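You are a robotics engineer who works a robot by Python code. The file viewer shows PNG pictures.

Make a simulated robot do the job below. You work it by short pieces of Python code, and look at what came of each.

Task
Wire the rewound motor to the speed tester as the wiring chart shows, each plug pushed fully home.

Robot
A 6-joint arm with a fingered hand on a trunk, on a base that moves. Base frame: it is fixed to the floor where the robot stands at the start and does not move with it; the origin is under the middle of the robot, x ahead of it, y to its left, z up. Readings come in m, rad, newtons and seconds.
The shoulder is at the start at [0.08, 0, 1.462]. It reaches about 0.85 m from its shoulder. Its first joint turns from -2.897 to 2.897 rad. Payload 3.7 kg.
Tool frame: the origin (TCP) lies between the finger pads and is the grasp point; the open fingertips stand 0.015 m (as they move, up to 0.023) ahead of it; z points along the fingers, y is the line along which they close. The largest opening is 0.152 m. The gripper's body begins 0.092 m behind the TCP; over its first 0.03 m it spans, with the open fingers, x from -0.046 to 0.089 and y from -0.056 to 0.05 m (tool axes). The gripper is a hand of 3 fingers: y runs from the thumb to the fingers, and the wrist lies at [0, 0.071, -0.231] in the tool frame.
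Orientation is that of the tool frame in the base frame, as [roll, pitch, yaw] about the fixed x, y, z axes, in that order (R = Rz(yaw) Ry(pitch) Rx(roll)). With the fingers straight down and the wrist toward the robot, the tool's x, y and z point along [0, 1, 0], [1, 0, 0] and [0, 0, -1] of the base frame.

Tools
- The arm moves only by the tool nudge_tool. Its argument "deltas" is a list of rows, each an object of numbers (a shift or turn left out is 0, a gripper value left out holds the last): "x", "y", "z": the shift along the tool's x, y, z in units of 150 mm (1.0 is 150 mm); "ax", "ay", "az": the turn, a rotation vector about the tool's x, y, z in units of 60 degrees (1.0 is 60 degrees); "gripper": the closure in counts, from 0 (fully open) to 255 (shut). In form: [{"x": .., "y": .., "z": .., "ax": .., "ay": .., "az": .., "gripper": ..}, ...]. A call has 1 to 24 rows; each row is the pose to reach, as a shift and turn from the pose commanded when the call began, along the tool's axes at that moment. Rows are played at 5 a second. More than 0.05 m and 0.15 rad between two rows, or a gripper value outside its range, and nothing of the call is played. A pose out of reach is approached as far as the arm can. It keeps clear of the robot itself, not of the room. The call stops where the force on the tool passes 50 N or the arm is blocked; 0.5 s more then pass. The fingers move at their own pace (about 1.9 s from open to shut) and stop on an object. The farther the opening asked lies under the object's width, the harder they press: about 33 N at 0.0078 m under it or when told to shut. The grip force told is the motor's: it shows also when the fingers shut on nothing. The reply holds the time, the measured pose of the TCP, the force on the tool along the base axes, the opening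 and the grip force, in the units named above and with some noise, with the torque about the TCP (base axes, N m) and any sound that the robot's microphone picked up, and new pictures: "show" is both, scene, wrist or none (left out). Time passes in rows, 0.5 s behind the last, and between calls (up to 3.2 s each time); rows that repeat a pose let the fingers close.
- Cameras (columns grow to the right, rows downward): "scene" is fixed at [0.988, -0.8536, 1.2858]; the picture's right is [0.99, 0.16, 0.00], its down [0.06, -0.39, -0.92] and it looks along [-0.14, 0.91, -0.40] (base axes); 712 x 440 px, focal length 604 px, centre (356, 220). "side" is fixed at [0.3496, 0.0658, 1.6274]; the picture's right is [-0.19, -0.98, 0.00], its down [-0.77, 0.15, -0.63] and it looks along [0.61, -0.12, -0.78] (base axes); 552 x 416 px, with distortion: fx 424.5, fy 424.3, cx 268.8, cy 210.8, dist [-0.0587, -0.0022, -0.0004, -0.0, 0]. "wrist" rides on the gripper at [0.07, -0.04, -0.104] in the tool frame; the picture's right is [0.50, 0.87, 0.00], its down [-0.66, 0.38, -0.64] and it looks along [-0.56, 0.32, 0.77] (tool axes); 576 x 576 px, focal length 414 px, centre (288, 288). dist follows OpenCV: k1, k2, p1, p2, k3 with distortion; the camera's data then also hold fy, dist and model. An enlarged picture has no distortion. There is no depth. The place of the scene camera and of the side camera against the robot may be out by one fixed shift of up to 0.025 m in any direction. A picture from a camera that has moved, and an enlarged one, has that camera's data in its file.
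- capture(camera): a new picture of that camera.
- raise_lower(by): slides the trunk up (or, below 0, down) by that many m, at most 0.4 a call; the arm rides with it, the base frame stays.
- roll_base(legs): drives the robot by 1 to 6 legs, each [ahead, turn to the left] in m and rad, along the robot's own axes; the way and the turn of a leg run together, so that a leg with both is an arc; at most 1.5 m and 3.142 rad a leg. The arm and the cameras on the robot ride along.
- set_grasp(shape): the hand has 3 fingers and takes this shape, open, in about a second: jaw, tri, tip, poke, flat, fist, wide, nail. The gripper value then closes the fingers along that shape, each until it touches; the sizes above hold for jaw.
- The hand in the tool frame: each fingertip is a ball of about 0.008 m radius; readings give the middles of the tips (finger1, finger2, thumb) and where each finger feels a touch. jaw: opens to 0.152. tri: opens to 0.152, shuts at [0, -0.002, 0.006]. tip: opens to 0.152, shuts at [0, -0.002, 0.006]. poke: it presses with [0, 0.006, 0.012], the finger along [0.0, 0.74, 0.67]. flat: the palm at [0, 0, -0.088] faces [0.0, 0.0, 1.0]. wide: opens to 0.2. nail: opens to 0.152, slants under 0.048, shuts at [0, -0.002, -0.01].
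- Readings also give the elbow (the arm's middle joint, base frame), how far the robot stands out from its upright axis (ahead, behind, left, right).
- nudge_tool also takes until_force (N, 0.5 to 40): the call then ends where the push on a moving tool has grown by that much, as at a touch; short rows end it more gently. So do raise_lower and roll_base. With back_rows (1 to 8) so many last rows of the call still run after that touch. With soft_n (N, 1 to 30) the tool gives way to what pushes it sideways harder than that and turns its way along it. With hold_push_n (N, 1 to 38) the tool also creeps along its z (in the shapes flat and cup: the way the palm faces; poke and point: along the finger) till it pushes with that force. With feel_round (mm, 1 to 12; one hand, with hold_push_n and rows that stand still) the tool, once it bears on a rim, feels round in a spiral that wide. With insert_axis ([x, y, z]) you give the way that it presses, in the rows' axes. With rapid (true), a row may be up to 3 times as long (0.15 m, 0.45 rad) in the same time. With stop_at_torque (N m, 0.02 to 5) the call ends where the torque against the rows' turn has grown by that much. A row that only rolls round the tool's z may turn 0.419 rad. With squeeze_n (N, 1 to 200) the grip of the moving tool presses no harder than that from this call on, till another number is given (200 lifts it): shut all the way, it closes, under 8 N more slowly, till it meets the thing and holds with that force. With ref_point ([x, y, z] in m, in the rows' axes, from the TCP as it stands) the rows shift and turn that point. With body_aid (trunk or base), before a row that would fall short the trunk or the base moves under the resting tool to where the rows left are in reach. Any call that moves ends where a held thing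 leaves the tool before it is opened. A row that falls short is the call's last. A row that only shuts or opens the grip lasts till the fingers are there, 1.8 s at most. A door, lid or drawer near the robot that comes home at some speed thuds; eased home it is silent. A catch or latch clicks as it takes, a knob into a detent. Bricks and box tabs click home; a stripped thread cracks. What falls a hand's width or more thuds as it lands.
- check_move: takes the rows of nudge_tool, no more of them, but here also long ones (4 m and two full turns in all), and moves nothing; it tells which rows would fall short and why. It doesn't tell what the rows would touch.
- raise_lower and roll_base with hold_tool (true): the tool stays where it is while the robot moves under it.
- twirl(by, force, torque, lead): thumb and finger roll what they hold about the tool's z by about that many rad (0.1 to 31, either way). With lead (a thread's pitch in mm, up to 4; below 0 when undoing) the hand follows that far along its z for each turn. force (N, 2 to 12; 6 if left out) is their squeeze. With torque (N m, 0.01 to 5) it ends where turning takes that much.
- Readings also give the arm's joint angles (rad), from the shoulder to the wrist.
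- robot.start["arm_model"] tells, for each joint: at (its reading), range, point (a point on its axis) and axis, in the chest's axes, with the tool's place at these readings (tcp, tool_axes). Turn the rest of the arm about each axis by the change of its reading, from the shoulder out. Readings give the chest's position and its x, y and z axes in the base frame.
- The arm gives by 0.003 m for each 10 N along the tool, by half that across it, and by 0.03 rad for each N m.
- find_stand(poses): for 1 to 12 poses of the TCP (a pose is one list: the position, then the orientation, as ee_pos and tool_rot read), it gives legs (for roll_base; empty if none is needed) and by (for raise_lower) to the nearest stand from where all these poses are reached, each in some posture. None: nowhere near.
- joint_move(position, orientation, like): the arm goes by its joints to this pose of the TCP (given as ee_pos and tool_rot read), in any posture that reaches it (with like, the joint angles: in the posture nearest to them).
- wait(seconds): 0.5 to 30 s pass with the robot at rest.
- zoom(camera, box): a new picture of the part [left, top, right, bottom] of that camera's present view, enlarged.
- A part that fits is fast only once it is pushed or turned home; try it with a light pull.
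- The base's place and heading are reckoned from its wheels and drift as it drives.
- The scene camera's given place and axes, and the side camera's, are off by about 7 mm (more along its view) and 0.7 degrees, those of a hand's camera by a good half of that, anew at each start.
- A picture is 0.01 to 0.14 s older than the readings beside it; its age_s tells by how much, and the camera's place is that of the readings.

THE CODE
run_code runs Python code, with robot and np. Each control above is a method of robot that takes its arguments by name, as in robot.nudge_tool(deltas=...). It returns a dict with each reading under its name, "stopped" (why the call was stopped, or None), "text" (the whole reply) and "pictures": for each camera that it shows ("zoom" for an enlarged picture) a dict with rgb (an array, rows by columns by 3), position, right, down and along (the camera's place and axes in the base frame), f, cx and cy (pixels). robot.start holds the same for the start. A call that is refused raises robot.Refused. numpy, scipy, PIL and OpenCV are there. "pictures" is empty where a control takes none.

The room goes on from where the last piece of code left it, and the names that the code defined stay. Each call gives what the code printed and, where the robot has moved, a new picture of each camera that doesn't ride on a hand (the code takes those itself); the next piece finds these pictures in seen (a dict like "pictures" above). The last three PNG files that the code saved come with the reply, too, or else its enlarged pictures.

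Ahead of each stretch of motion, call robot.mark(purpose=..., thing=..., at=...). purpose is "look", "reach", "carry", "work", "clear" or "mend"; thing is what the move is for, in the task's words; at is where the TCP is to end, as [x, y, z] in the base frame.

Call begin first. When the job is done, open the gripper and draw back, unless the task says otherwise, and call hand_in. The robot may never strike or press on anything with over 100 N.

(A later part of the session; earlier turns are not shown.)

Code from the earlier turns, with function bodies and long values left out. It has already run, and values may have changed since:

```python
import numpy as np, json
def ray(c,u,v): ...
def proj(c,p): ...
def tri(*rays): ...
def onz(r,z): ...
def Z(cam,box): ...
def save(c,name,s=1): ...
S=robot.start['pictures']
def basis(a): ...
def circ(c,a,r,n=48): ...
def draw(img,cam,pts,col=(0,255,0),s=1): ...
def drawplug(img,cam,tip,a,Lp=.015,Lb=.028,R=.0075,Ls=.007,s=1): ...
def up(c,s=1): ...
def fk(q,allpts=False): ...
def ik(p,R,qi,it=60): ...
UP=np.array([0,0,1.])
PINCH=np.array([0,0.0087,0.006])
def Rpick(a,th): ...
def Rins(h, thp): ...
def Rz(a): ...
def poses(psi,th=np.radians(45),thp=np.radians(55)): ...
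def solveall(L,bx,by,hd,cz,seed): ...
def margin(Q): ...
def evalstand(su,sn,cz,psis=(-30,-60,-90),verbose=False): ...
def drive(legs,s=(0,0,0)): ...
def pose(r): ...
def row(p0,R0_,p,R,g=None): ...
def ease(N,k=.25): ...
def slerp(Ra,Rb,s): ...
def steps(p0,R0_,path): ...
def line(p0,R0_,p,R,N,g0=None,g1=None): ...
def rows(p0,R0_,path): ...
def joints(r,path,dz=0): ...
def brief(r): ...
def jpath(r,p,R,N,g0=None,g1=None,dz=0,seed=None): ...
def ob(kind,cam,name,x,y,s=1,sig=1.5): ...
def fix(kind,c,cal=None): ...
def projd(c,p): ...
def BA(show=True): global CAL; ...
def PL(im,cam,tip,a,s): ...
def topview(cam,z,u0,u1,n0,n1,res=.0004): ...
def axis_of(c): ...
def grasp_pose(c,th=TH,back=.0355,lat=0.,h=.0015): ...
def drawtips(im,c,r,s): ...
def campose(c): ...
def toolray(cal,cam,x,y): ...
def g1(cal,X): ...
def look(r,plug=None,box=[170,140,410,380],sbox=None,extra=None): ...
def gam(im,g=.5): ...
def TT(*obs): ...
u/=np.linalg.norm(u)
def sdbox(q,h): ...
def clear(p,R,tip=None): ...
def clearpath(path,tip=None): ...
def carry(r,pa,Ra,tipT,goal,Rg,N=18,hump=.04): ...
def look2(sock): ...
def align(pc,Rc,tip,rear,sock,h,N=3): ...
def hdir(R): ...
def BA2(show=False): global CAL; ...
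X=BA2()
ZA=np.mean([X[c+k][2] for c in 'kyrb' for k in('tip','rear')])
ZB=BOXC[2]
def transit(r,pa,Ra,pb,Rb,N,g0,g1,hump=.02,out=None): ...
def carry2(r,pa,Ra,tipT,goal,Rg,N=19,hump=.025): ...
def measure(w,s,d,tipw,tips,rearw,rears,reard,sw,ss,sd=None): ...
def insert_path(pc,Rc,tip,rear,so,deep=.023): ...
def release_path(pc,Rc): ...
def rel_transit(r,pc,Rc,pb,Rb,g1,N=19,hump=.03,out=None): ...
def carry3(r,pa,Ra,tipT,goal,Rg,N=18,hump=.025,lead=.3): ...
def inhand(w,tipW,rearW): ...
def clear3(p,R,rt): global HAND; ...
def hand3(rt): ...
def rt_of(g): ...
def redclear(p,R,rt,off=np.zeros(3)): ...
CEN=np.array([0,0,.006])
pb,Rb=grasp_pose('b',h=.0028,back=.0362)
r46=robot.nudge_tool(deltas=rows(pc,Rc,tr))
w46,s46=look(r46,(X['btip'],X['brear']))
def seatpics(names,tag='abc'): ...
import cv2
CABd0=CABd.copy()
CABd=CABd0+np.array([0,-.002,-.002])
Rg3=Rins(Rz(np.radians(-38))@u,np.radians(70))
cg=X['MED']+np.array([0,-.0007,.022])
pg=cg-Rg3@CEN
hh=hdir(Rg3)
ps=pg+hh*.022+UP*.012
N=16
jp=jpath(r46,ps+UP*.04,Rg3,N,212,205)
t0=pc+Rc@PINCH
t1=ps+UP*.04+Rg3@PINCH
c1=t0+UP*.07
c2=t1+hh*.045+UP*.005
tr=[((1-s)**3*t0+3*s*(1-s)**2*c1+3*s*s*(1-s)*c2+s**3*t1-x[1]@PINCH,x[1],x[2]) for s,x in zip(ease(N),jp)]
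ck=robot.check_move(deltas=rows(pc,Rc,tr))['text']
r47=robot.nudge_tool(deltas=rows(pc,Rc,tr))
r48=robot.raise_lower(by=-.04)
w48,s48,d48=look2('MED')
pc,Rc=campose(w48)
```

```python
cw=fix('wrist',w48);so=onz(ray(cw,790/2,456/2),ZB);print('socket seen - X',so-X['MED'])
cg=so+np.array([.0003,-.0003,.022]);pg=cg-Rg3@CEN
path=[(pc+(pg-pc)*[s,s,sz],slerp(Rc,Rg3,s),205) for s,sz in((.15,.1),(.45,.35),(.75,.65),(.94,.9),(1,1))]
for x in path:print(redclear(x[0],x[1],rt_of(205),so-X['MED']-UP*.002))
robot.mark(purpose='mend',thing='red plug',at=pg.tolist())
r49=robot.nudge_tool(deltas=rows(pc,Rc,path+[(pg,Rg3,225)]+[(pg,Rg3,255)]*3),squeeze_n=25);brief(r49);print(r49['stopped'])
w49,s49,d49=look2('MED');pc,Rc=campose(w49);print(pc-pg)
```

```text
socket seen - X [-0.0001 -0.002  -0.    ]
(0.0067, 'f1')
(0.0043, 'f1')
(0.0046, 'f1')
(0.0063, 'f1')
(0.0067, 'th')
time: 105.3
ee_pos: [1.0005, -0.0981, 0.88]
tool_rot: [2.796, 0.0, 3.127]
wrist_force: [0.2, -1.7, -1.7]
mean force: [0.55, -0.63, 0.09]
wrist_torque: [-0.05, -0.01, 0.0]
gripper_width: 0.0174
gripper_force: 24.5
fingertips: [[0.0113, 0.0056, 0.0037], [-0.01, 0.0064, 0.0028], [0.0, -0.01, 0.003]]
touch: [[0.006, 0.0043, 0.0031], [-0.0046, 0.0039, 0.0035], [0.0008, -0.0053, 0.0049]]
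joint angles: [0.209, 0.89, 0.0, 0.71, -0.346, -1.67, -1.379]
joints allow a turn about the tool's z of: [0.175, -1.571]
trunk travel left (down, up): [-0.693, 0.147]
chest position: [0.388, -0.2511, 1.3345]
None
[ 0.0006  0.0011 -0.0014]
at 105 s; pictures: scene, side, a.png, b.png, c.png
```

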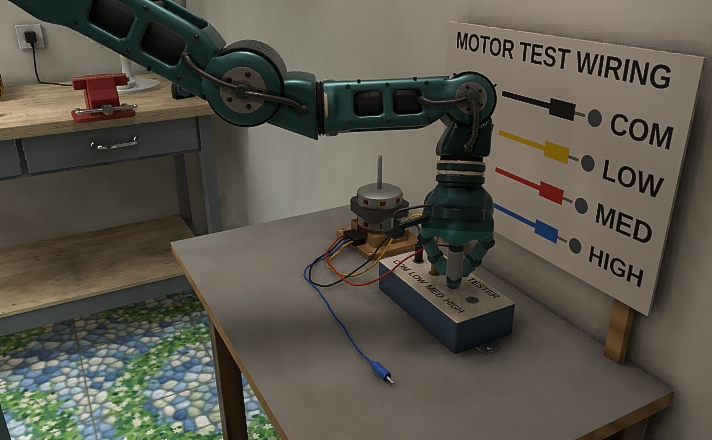

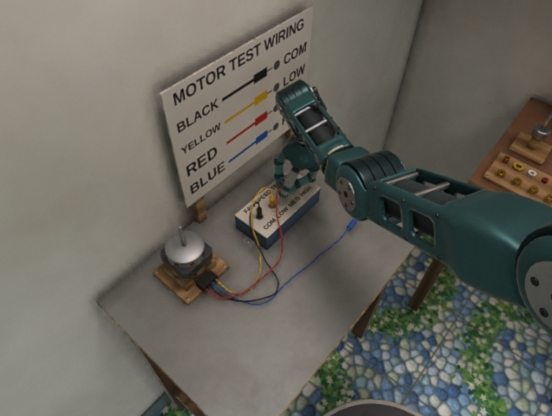

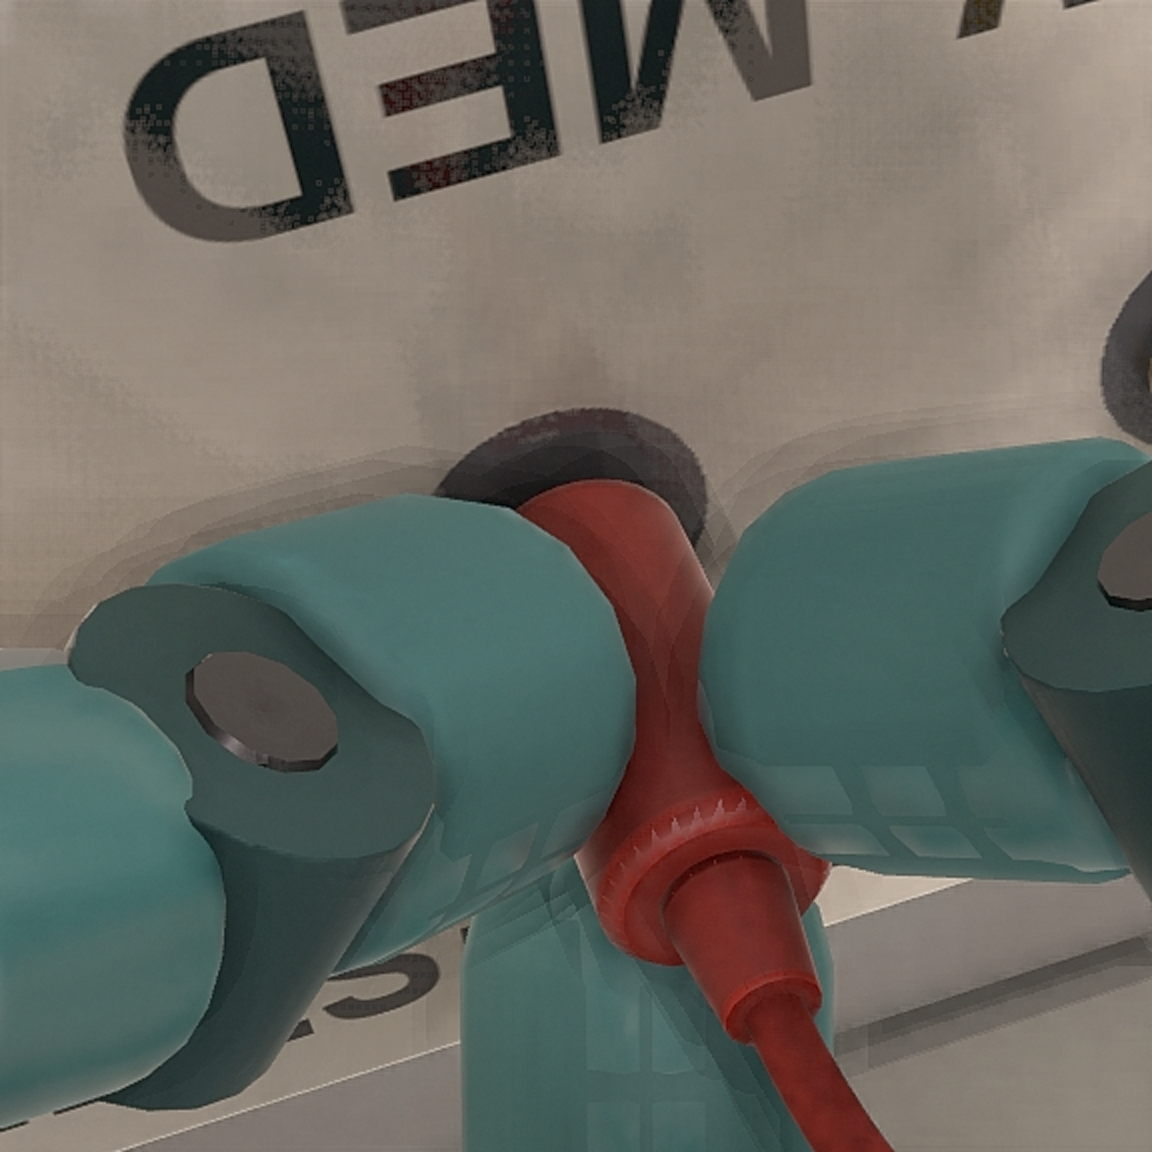

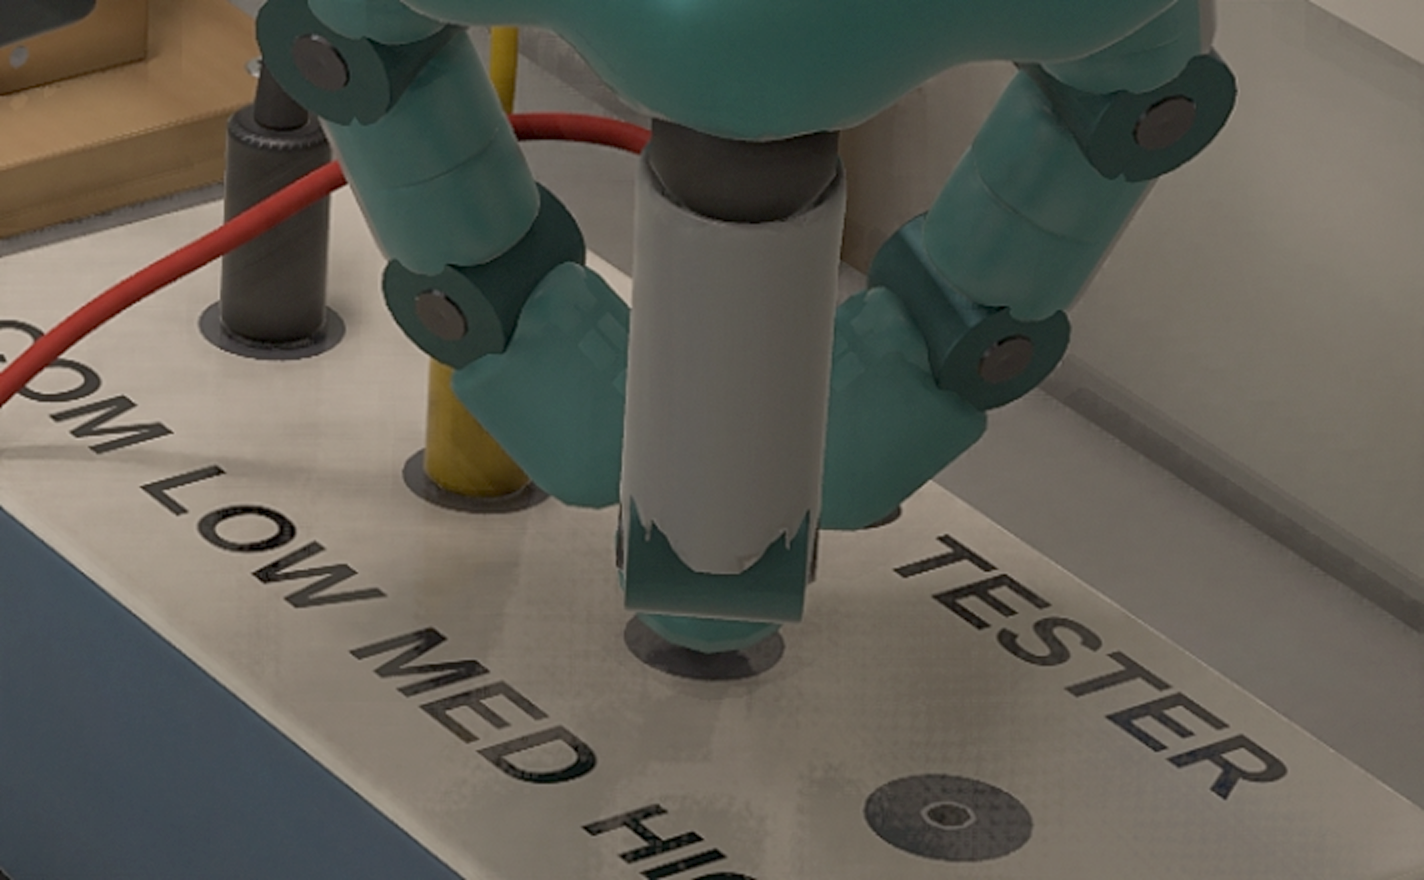

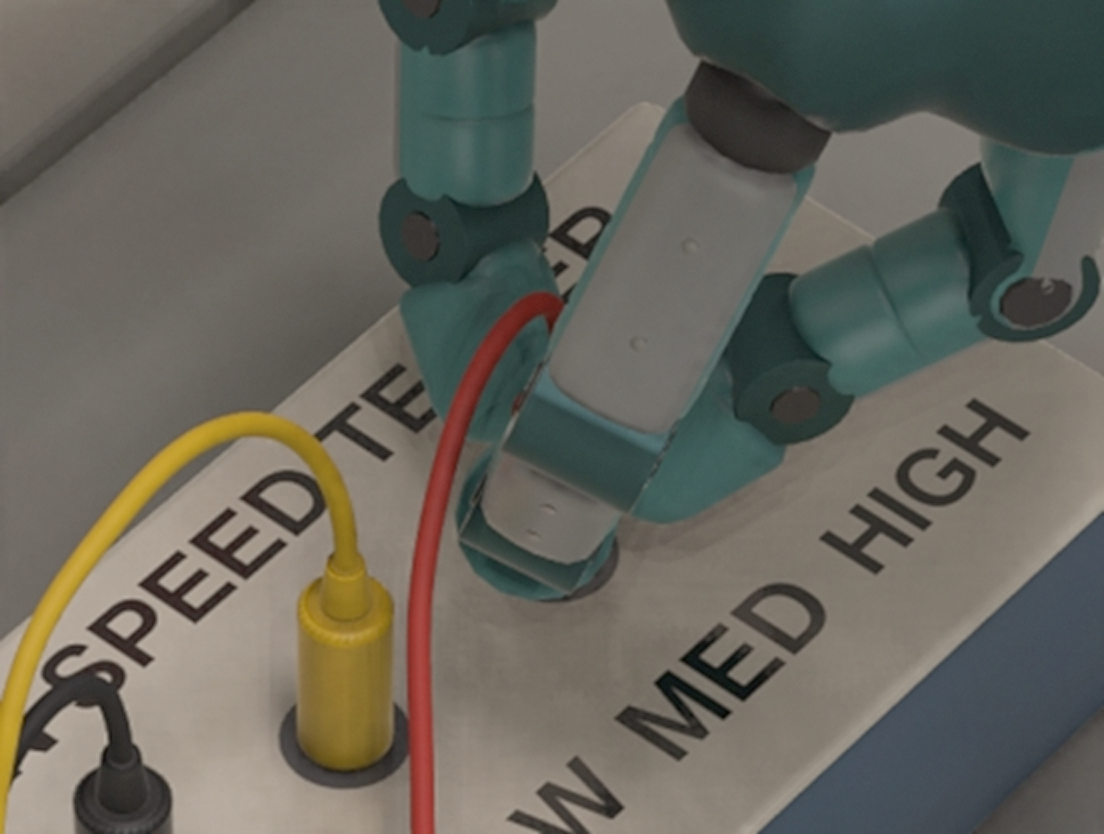

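```python
robot.mark(purpose='mend',thing='red plug',at=(pc+UP*.015).tolist())
r50=robot.nudge_tool(deltas=rows(pc,Rc,[(pc+UP*d,Rc,255) for d in(.003,.007,.011,.015)]),until_force=20);brief(r50);print(r50['stopped'])
w50,s50,d50=look2('MED');pc2,Rc2=campose(w50);print(pc2-pc)
```

```text
time: 107.2
ee_pos: [0.9988, -0.0996, 0.8947]
tool_rot: [2.795, -0.005, 3.129]
wrist_force: [-0.2, -0.9, 0.5]
wrist_torque: [0.0, 0.0, 0.04]
gripper_width: 0.0174
gripper_force: 24.7
fingertips: [[0.0113, 0.0056, 0.0037], [-0.01, 0.0064, 0.0028], [0.0, -0.01, 0.003]]
touch: [[0.0058, 0.0044, 0.003], [-0.0056, 0.0041, 0.003], [0.0013, -0.0057, 0.0042]]
joint angles: [0.211, 0.89, 0.0, 0.771, -0.347, -1.733, -1.405]
joints allow a turn about the tool's z of: [0.349, -1.571]
trunk travel left (down, up): [-0.693, 0.147]
chest position: [0.386, -0.2505, 1.3344]
heard: pop
None
[-0.0013 -0.0007  0.0178]
at 107 s; pictures: scene, side, a.png, b.png, c.png
```

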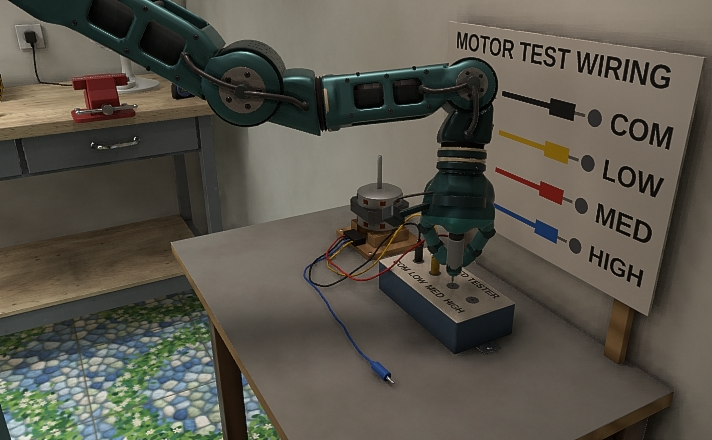

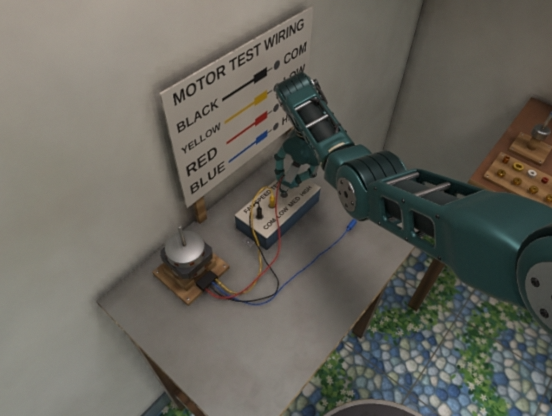

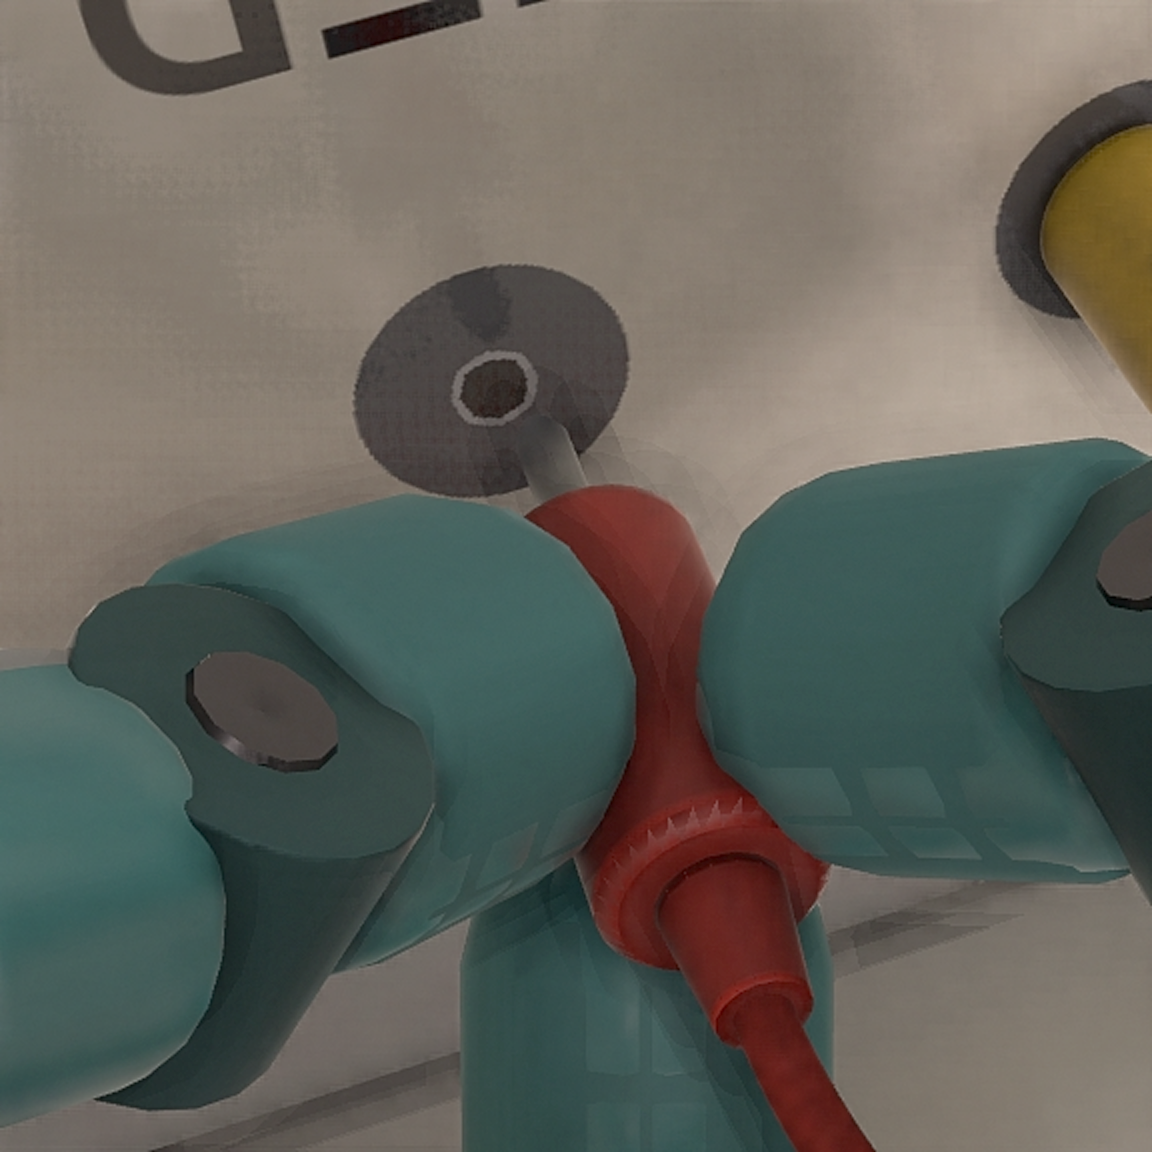

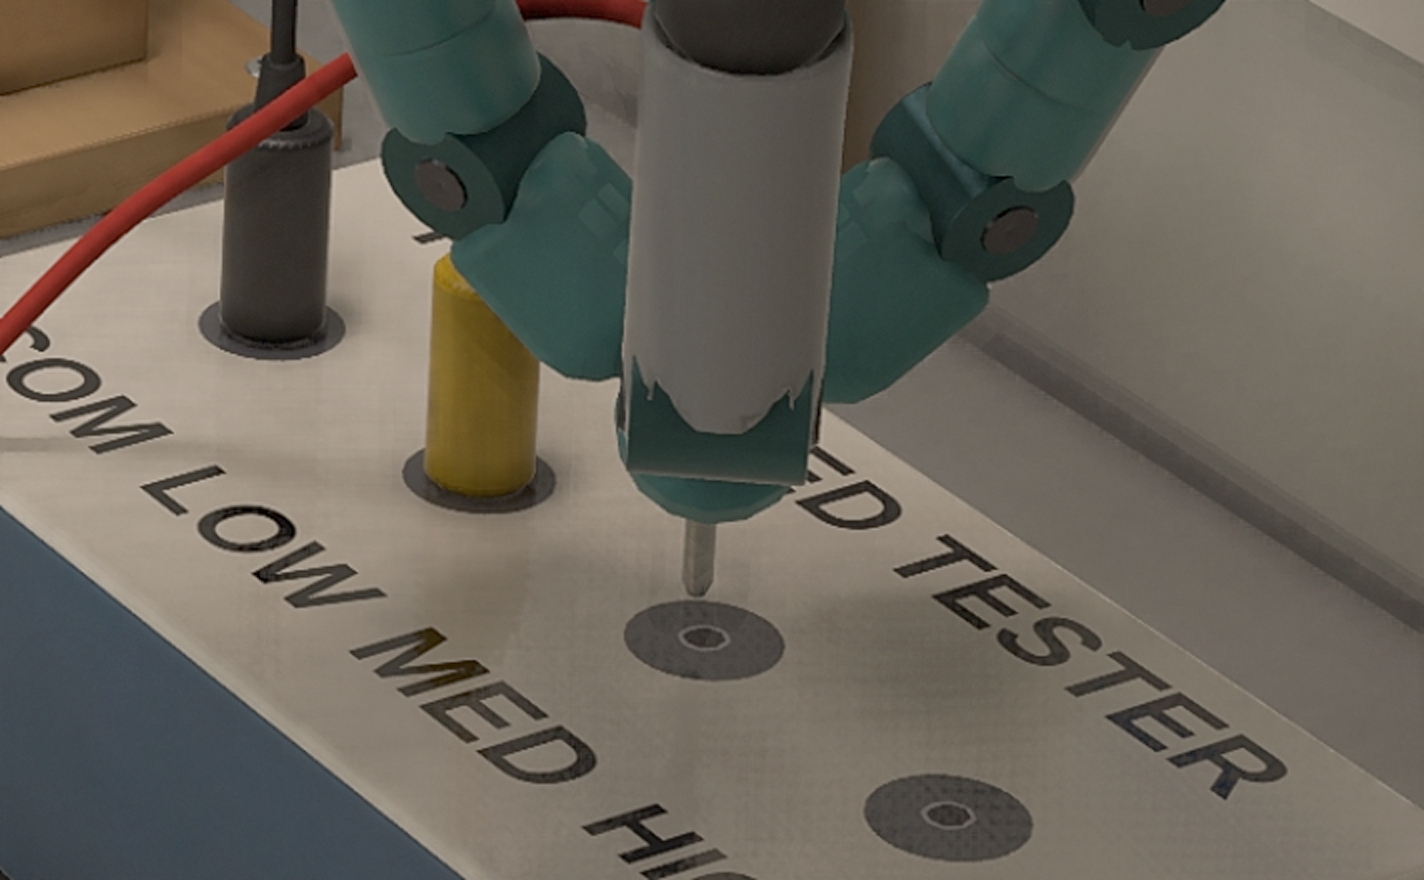

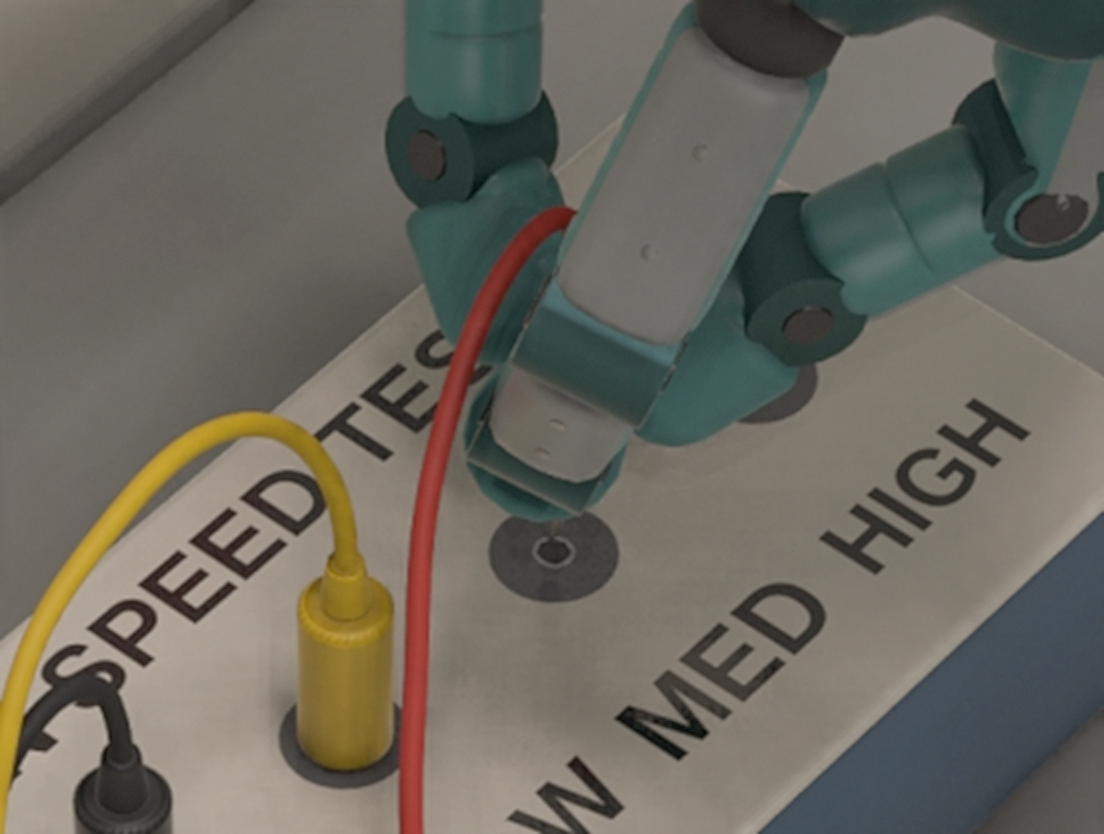

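```python
tip,e=TT(('wrist',w50,538,436,2),('scene',s50,697,593,2),('side',d50,553,532,2));so,e2=TT(('wrist',w50,495,387,2),('scene',s50,704,637,2),('side',d50,553,551,2))
print(tip-so,np.round(e,4),np.round(e2,4),TT(('wrist',w50,538,436,2),('scene',s50,697,593,2))[0]-TT(('wrist',w50,495,387,2),('scene',s50,704,637,2))[0])
dl=(so-tip)*[1,1,0];hgt=(tip-so)[2];assert np.linalg.norm(dl)<.0025
p1=pc2+dl
ds=[.002,.0045]+list(np.arange(.0075,hgt+.0145,.003))+list(hgt+.0145+np.array([.002,.004,.006,.008,.010,.012,.014]))
path=[(p1-UP*d,Rc2,255) for d in ds]
ck=robot.check_move(deltas=rows(pc2,Rc2,path))['text'];print(ck[:60]);assert ck.startswith('every row')
robot.mark(purpose='work',thing='red plug',at=(p1-UP*(hgt+.0145)).tolist())
r51=robot.nudge_tool(deltas=rows(pc2,Rc2,path),until_force=15);brief(r51);print(r51['stopped'])
w51,s51,d51=look2('MED');pc3,Rc3=campose(w51);print(pc3-pc2)
```

```text
[-0.0011  0.0007  0.0056] [0.001  0.0006 0.0005] [0.0006 0.0004 0.0002] [-0.0008  0.0011  0.0053]
every row is in reach
fingertips at the last pose, as now be
time: 110.2
ee_pos: [1.0012, -0.0993, 0.8754]
tool_rot: [2.797, -0.005, 3.13]
wrist_force: [-0.7, 0.3, 3.6]
wrist_torque: [-0.03, 0.04, 0.04]
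gripper_width: 0.0179
gripper_force: 25.3
fingertips: [[0.0113, 0.0056, 0.0037], [-0.01, 0.0064, 0.0028], [0.0, -0.01, 0.003]]
touch: [[0.0065, 0.0036, 0.0031], [-0.0048, 0.0039, 0.0016], [0.0005, -0.0048, 0.0047]]
joint angles: [0.213, 0.923, 0.0, 0.625, -0.344, -1.627, -1.368]
joints allow a turn about the tool's z of: [0.175, -1.571]
trunk travel left (down, up): [-0.695, 0.145]
chest position: [0.3865, -0.2515, 1.3338]
heard: snap
stopped in row 13: the force on the tool changed by as much as was asked; the commanded pose now lies on the row's line, as far along as the tool got
stopped in row 13: the force on the tool changed by as much as was asked; the commanded pose now lies on the row's line, as far along as the tool got
[ 0.0018 -0.0007 -0.0211]
at 110 s; pictures: scene, side, a.png, b.png, c.png
```

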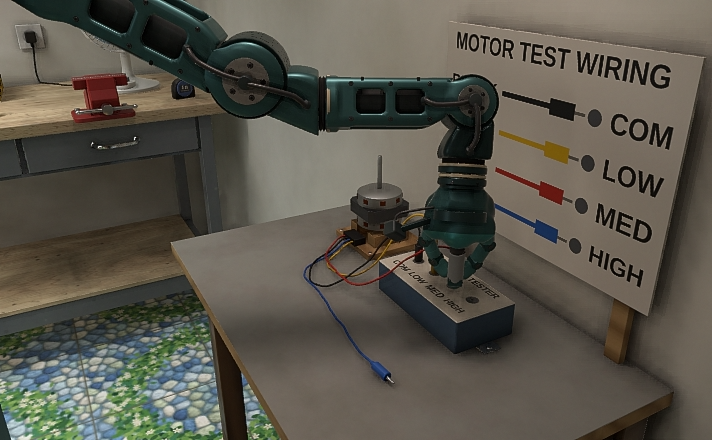

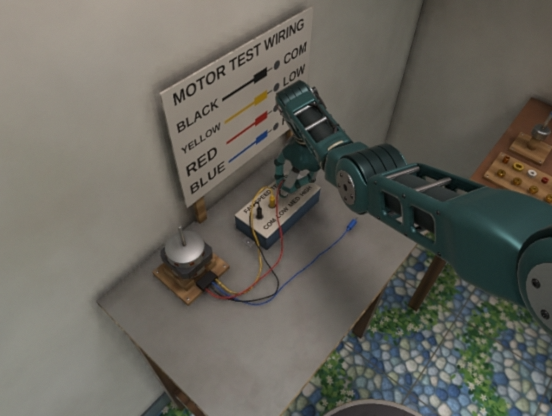

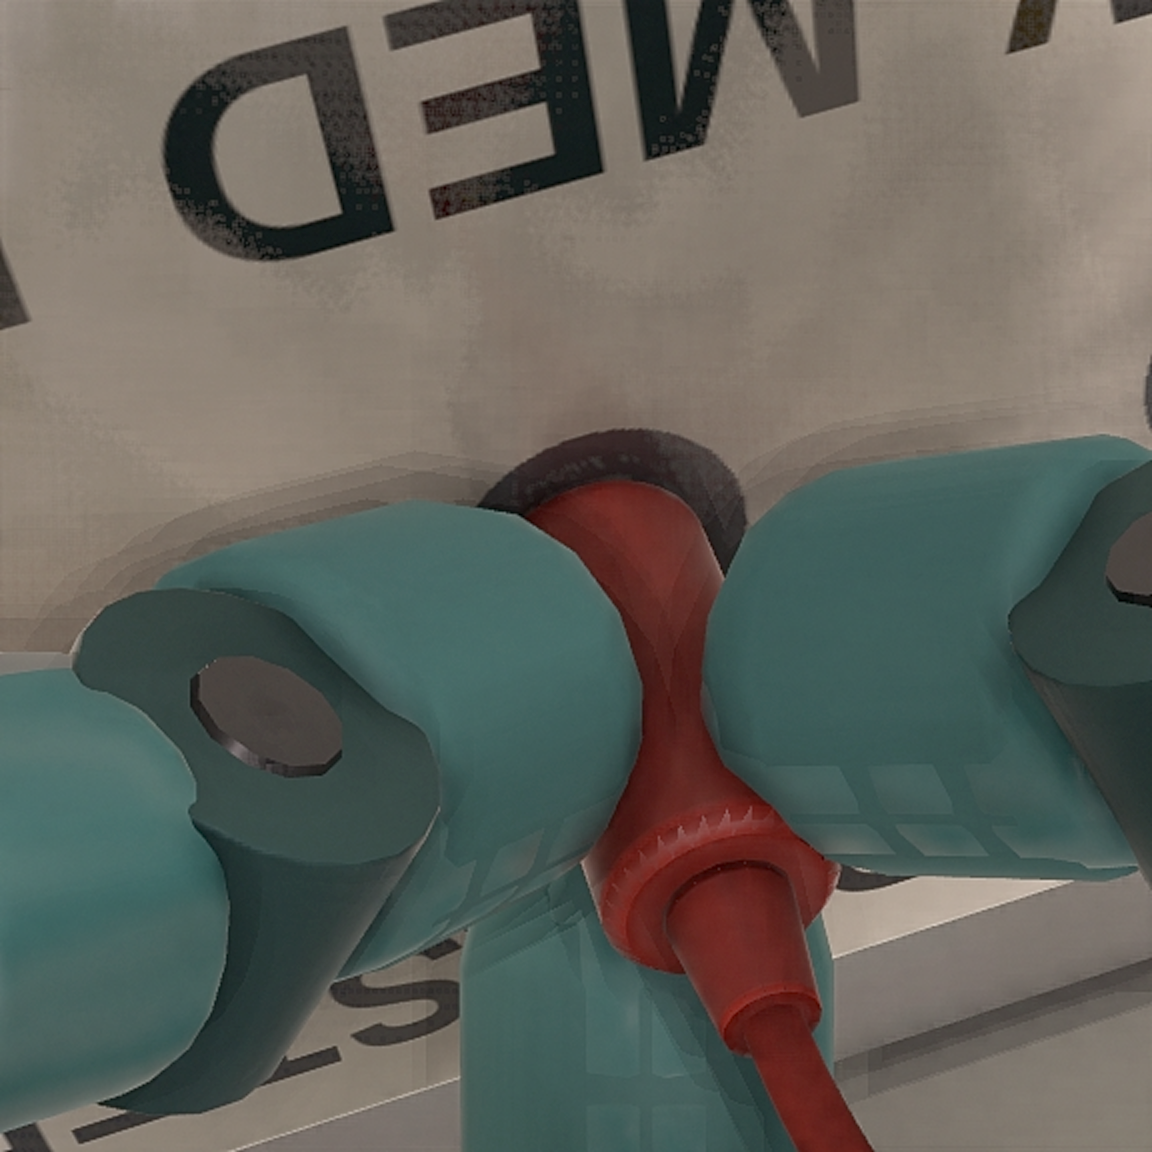

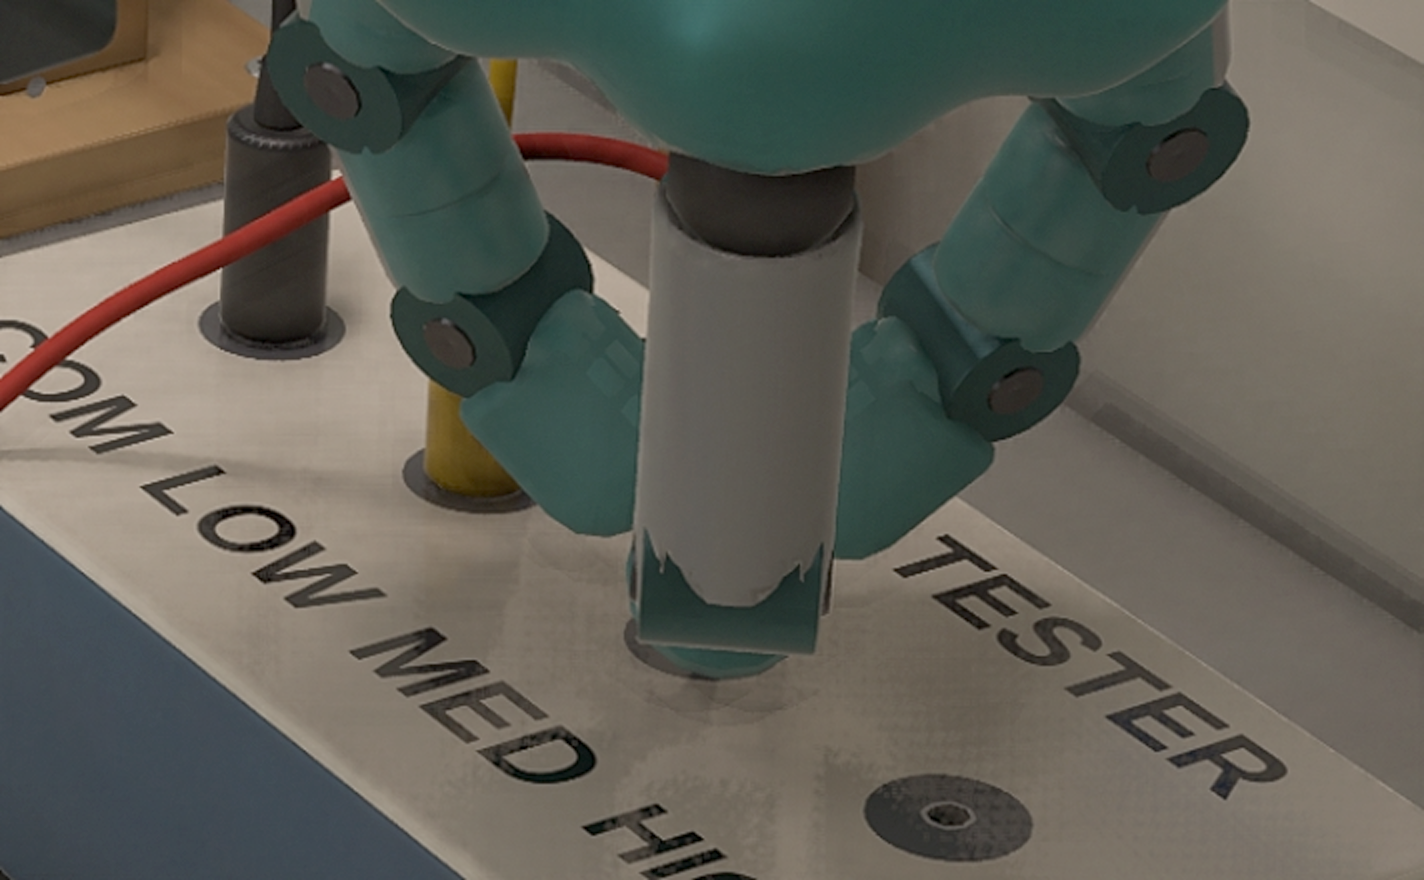

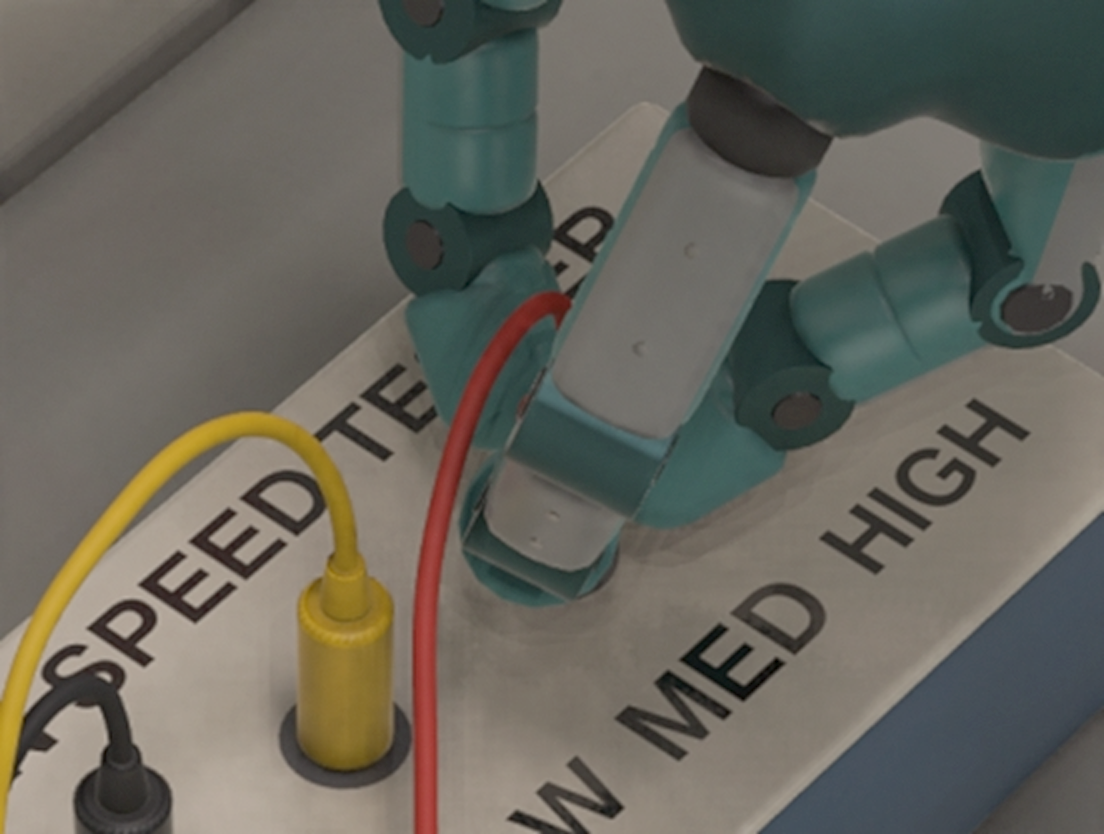

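```python
hh=hdir(Rc3)
rel=[(pc3+hh*b+UP*z,Rc3,g) for b,z,g in[(0,0,224),(0,.002,214),(.001,.007,205),(.006,.014,205),(.015,.021,205),(.027,.028,206)]]
robot.mark(purpose='clear',thing='red plug',at=rel[-1][0].tolist())
r52=robot.nudge_tool(deltas=rows(pc3,Rc3,rel));brief(r52);print(r52['stopped'])
SP=seatpics(['COM','LOW','MED'])
cw=fix('wrist',w46)
for k,xy in(('btip',(455,282)),('brear',(893,730))):print(k,onz(ray(cw,xy[0]/2,xy[1]/2),ZA)-X[k])
```

```text
time: 112.0
ee_pos: [1.0017, -0.1284, 0.9028]
tool_rot: [2.795, -0.006, 3.128]
wrist_force: [0.2, -0.3, 0.6]
wrist_torque: [0.04, 0.0, 0.02]
gripper_width: 0.03
gripper_force: 0.0
fingertips: [[0.0186, 0.0118, 0.0061], [-0.0193, 0.0103, 0.0062], [-0.0002, -0.0217, 0.006]]
joint angles: [0.262, 0.876, 0.0, 0.829, -0.353, -1.758, -1.468]
joints allow a turn about the tool's z of: [0.349, -1.571]
trunk travel left (down, up): [-0.695, 0.145]
chest position: [0.3874, -0.2516, 1.3343]
None
btip [-0.0016  0.0012  0.0005]
brear [-0.0007  0.0004 -0.    ]
at 112 s; pictures: scene, side, b.png, c.png
```

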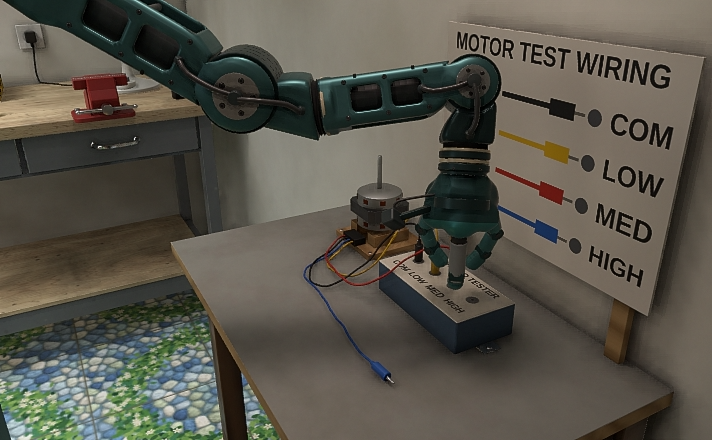

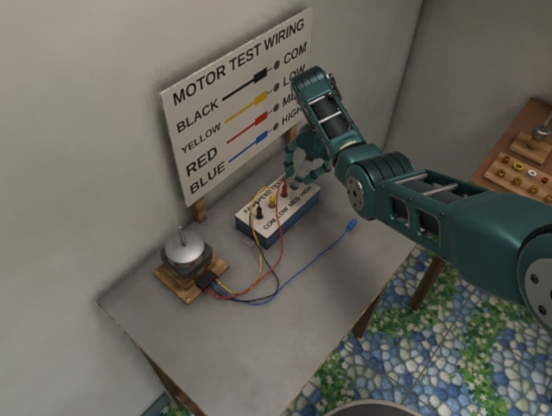

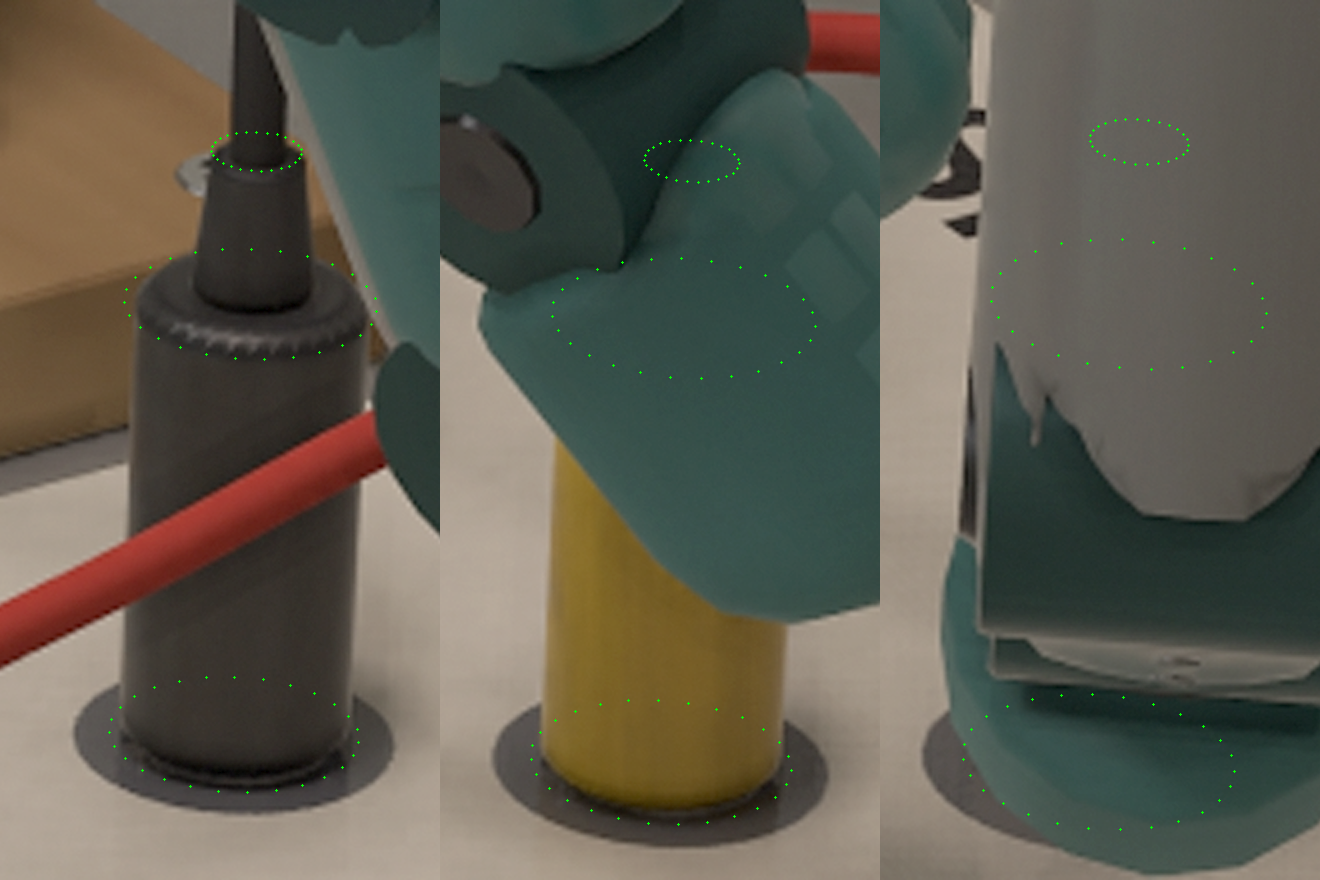

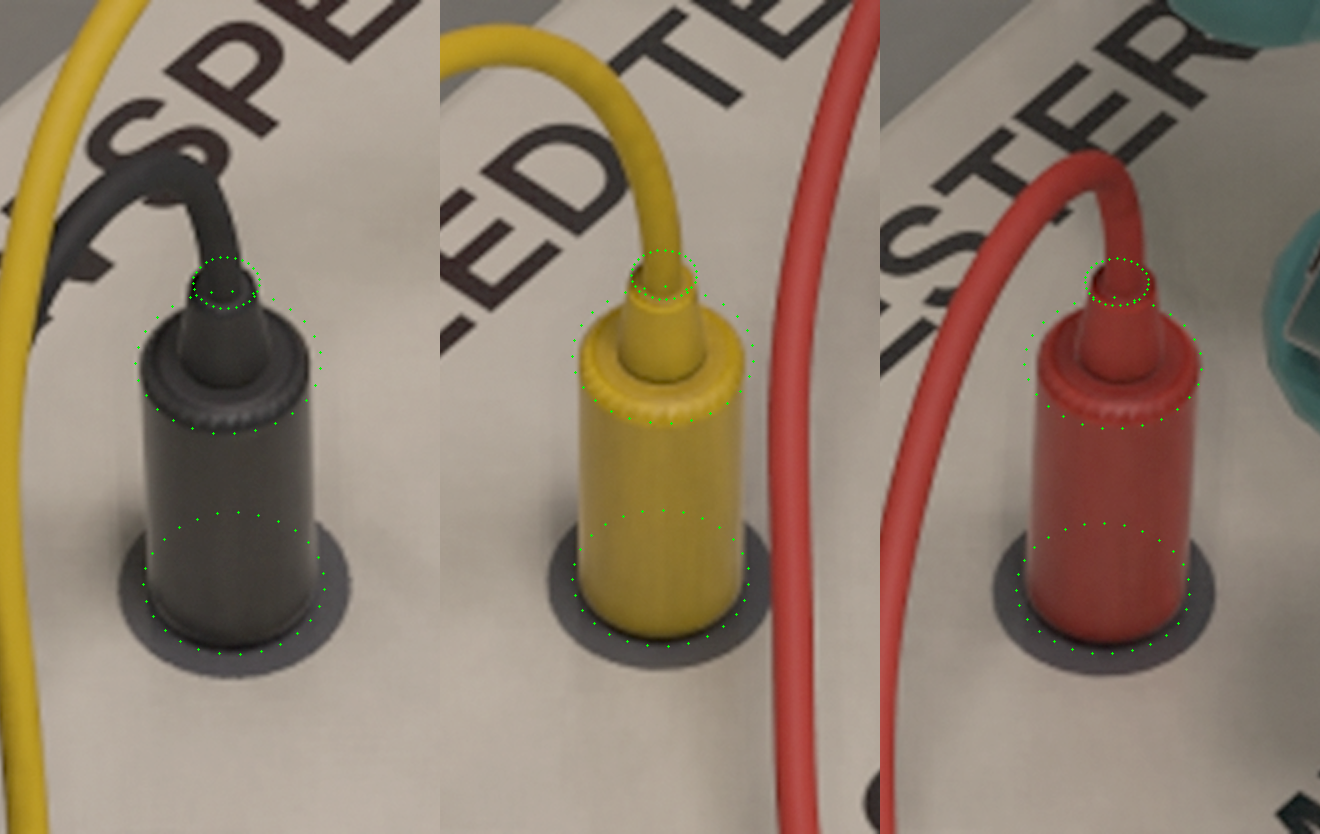

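```python
cw=robot.capture(camera='wrist')['pictures']['wrist'];pc,Rc=campose(cw)
tr=transit(r52,pc,Rc,pb+UP*.014,Rb,15,206,212,.03);print(clearpath(tr),np.round(joints(r52,tr)[-1],2))
ck=robot.check_move(deltas=rows(pc,Rc,tr+[(pb-UP*.005,Rb,None)]))['text'];assert ck.startswith('every row'),ck
robot.mark(purpose='reach',thing='blue plug',at=tr[-1][0].tolist())
r53=robot.nudge_tool(deltas=rows(pc,Rc,tr));brief(r53);print(r53['stopped'])
SP=seatpics(['COM','LOW','MED']);import shutil;shutil.copy('b.png','c.png')
w53,s53=look(r53,(X['btip'],axis_of('b')))
```

```text
{'table': (0.0158, 'finger', 14), 'box': (0.038, 'finger', 0), 'chart': (0.0753, 'wrist', 0), 'motor': (0.1254, 'wrist', 14), 'COM': (0.0822, 'finger', 0), 'LOW': (0.0456, 'finger', 0), 'MED': (0.0125, 'finger', 0)} [ 0.01  0.14  1.43 -1.39 -1.25 -1.62  0.  ]
time: 115.4
ee_pos: [0.9094, -0.2397, 0.834]
tool_rot: [-2.441, 0.0, -2.416]
wrist_force: [-0.4, -0.5, -0.1]
wrist_torque: [0.02, -0.02, -0.01]
gripper_width: 0.0261
gripper_force: 0.0
fingertips: [[0.0181, 0.0111, 0.0062], [-0.0179, 0.0113, 0.0053], [-0.0002, -0.0217, 0.006]]
joint angles: [0.016, 0.131, 0.0, 1.433, -1.389, -1.243, -1.623]
joints allow a turn about the tool's z of: [1.571, -1.047]
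trunk travel left (down, up): [-0.695, 0.145]
chest position: [0.386, -0.2512, 1.3335]
None
at 115 s; pictures: scene, side, c.png, a.png, b.png
```

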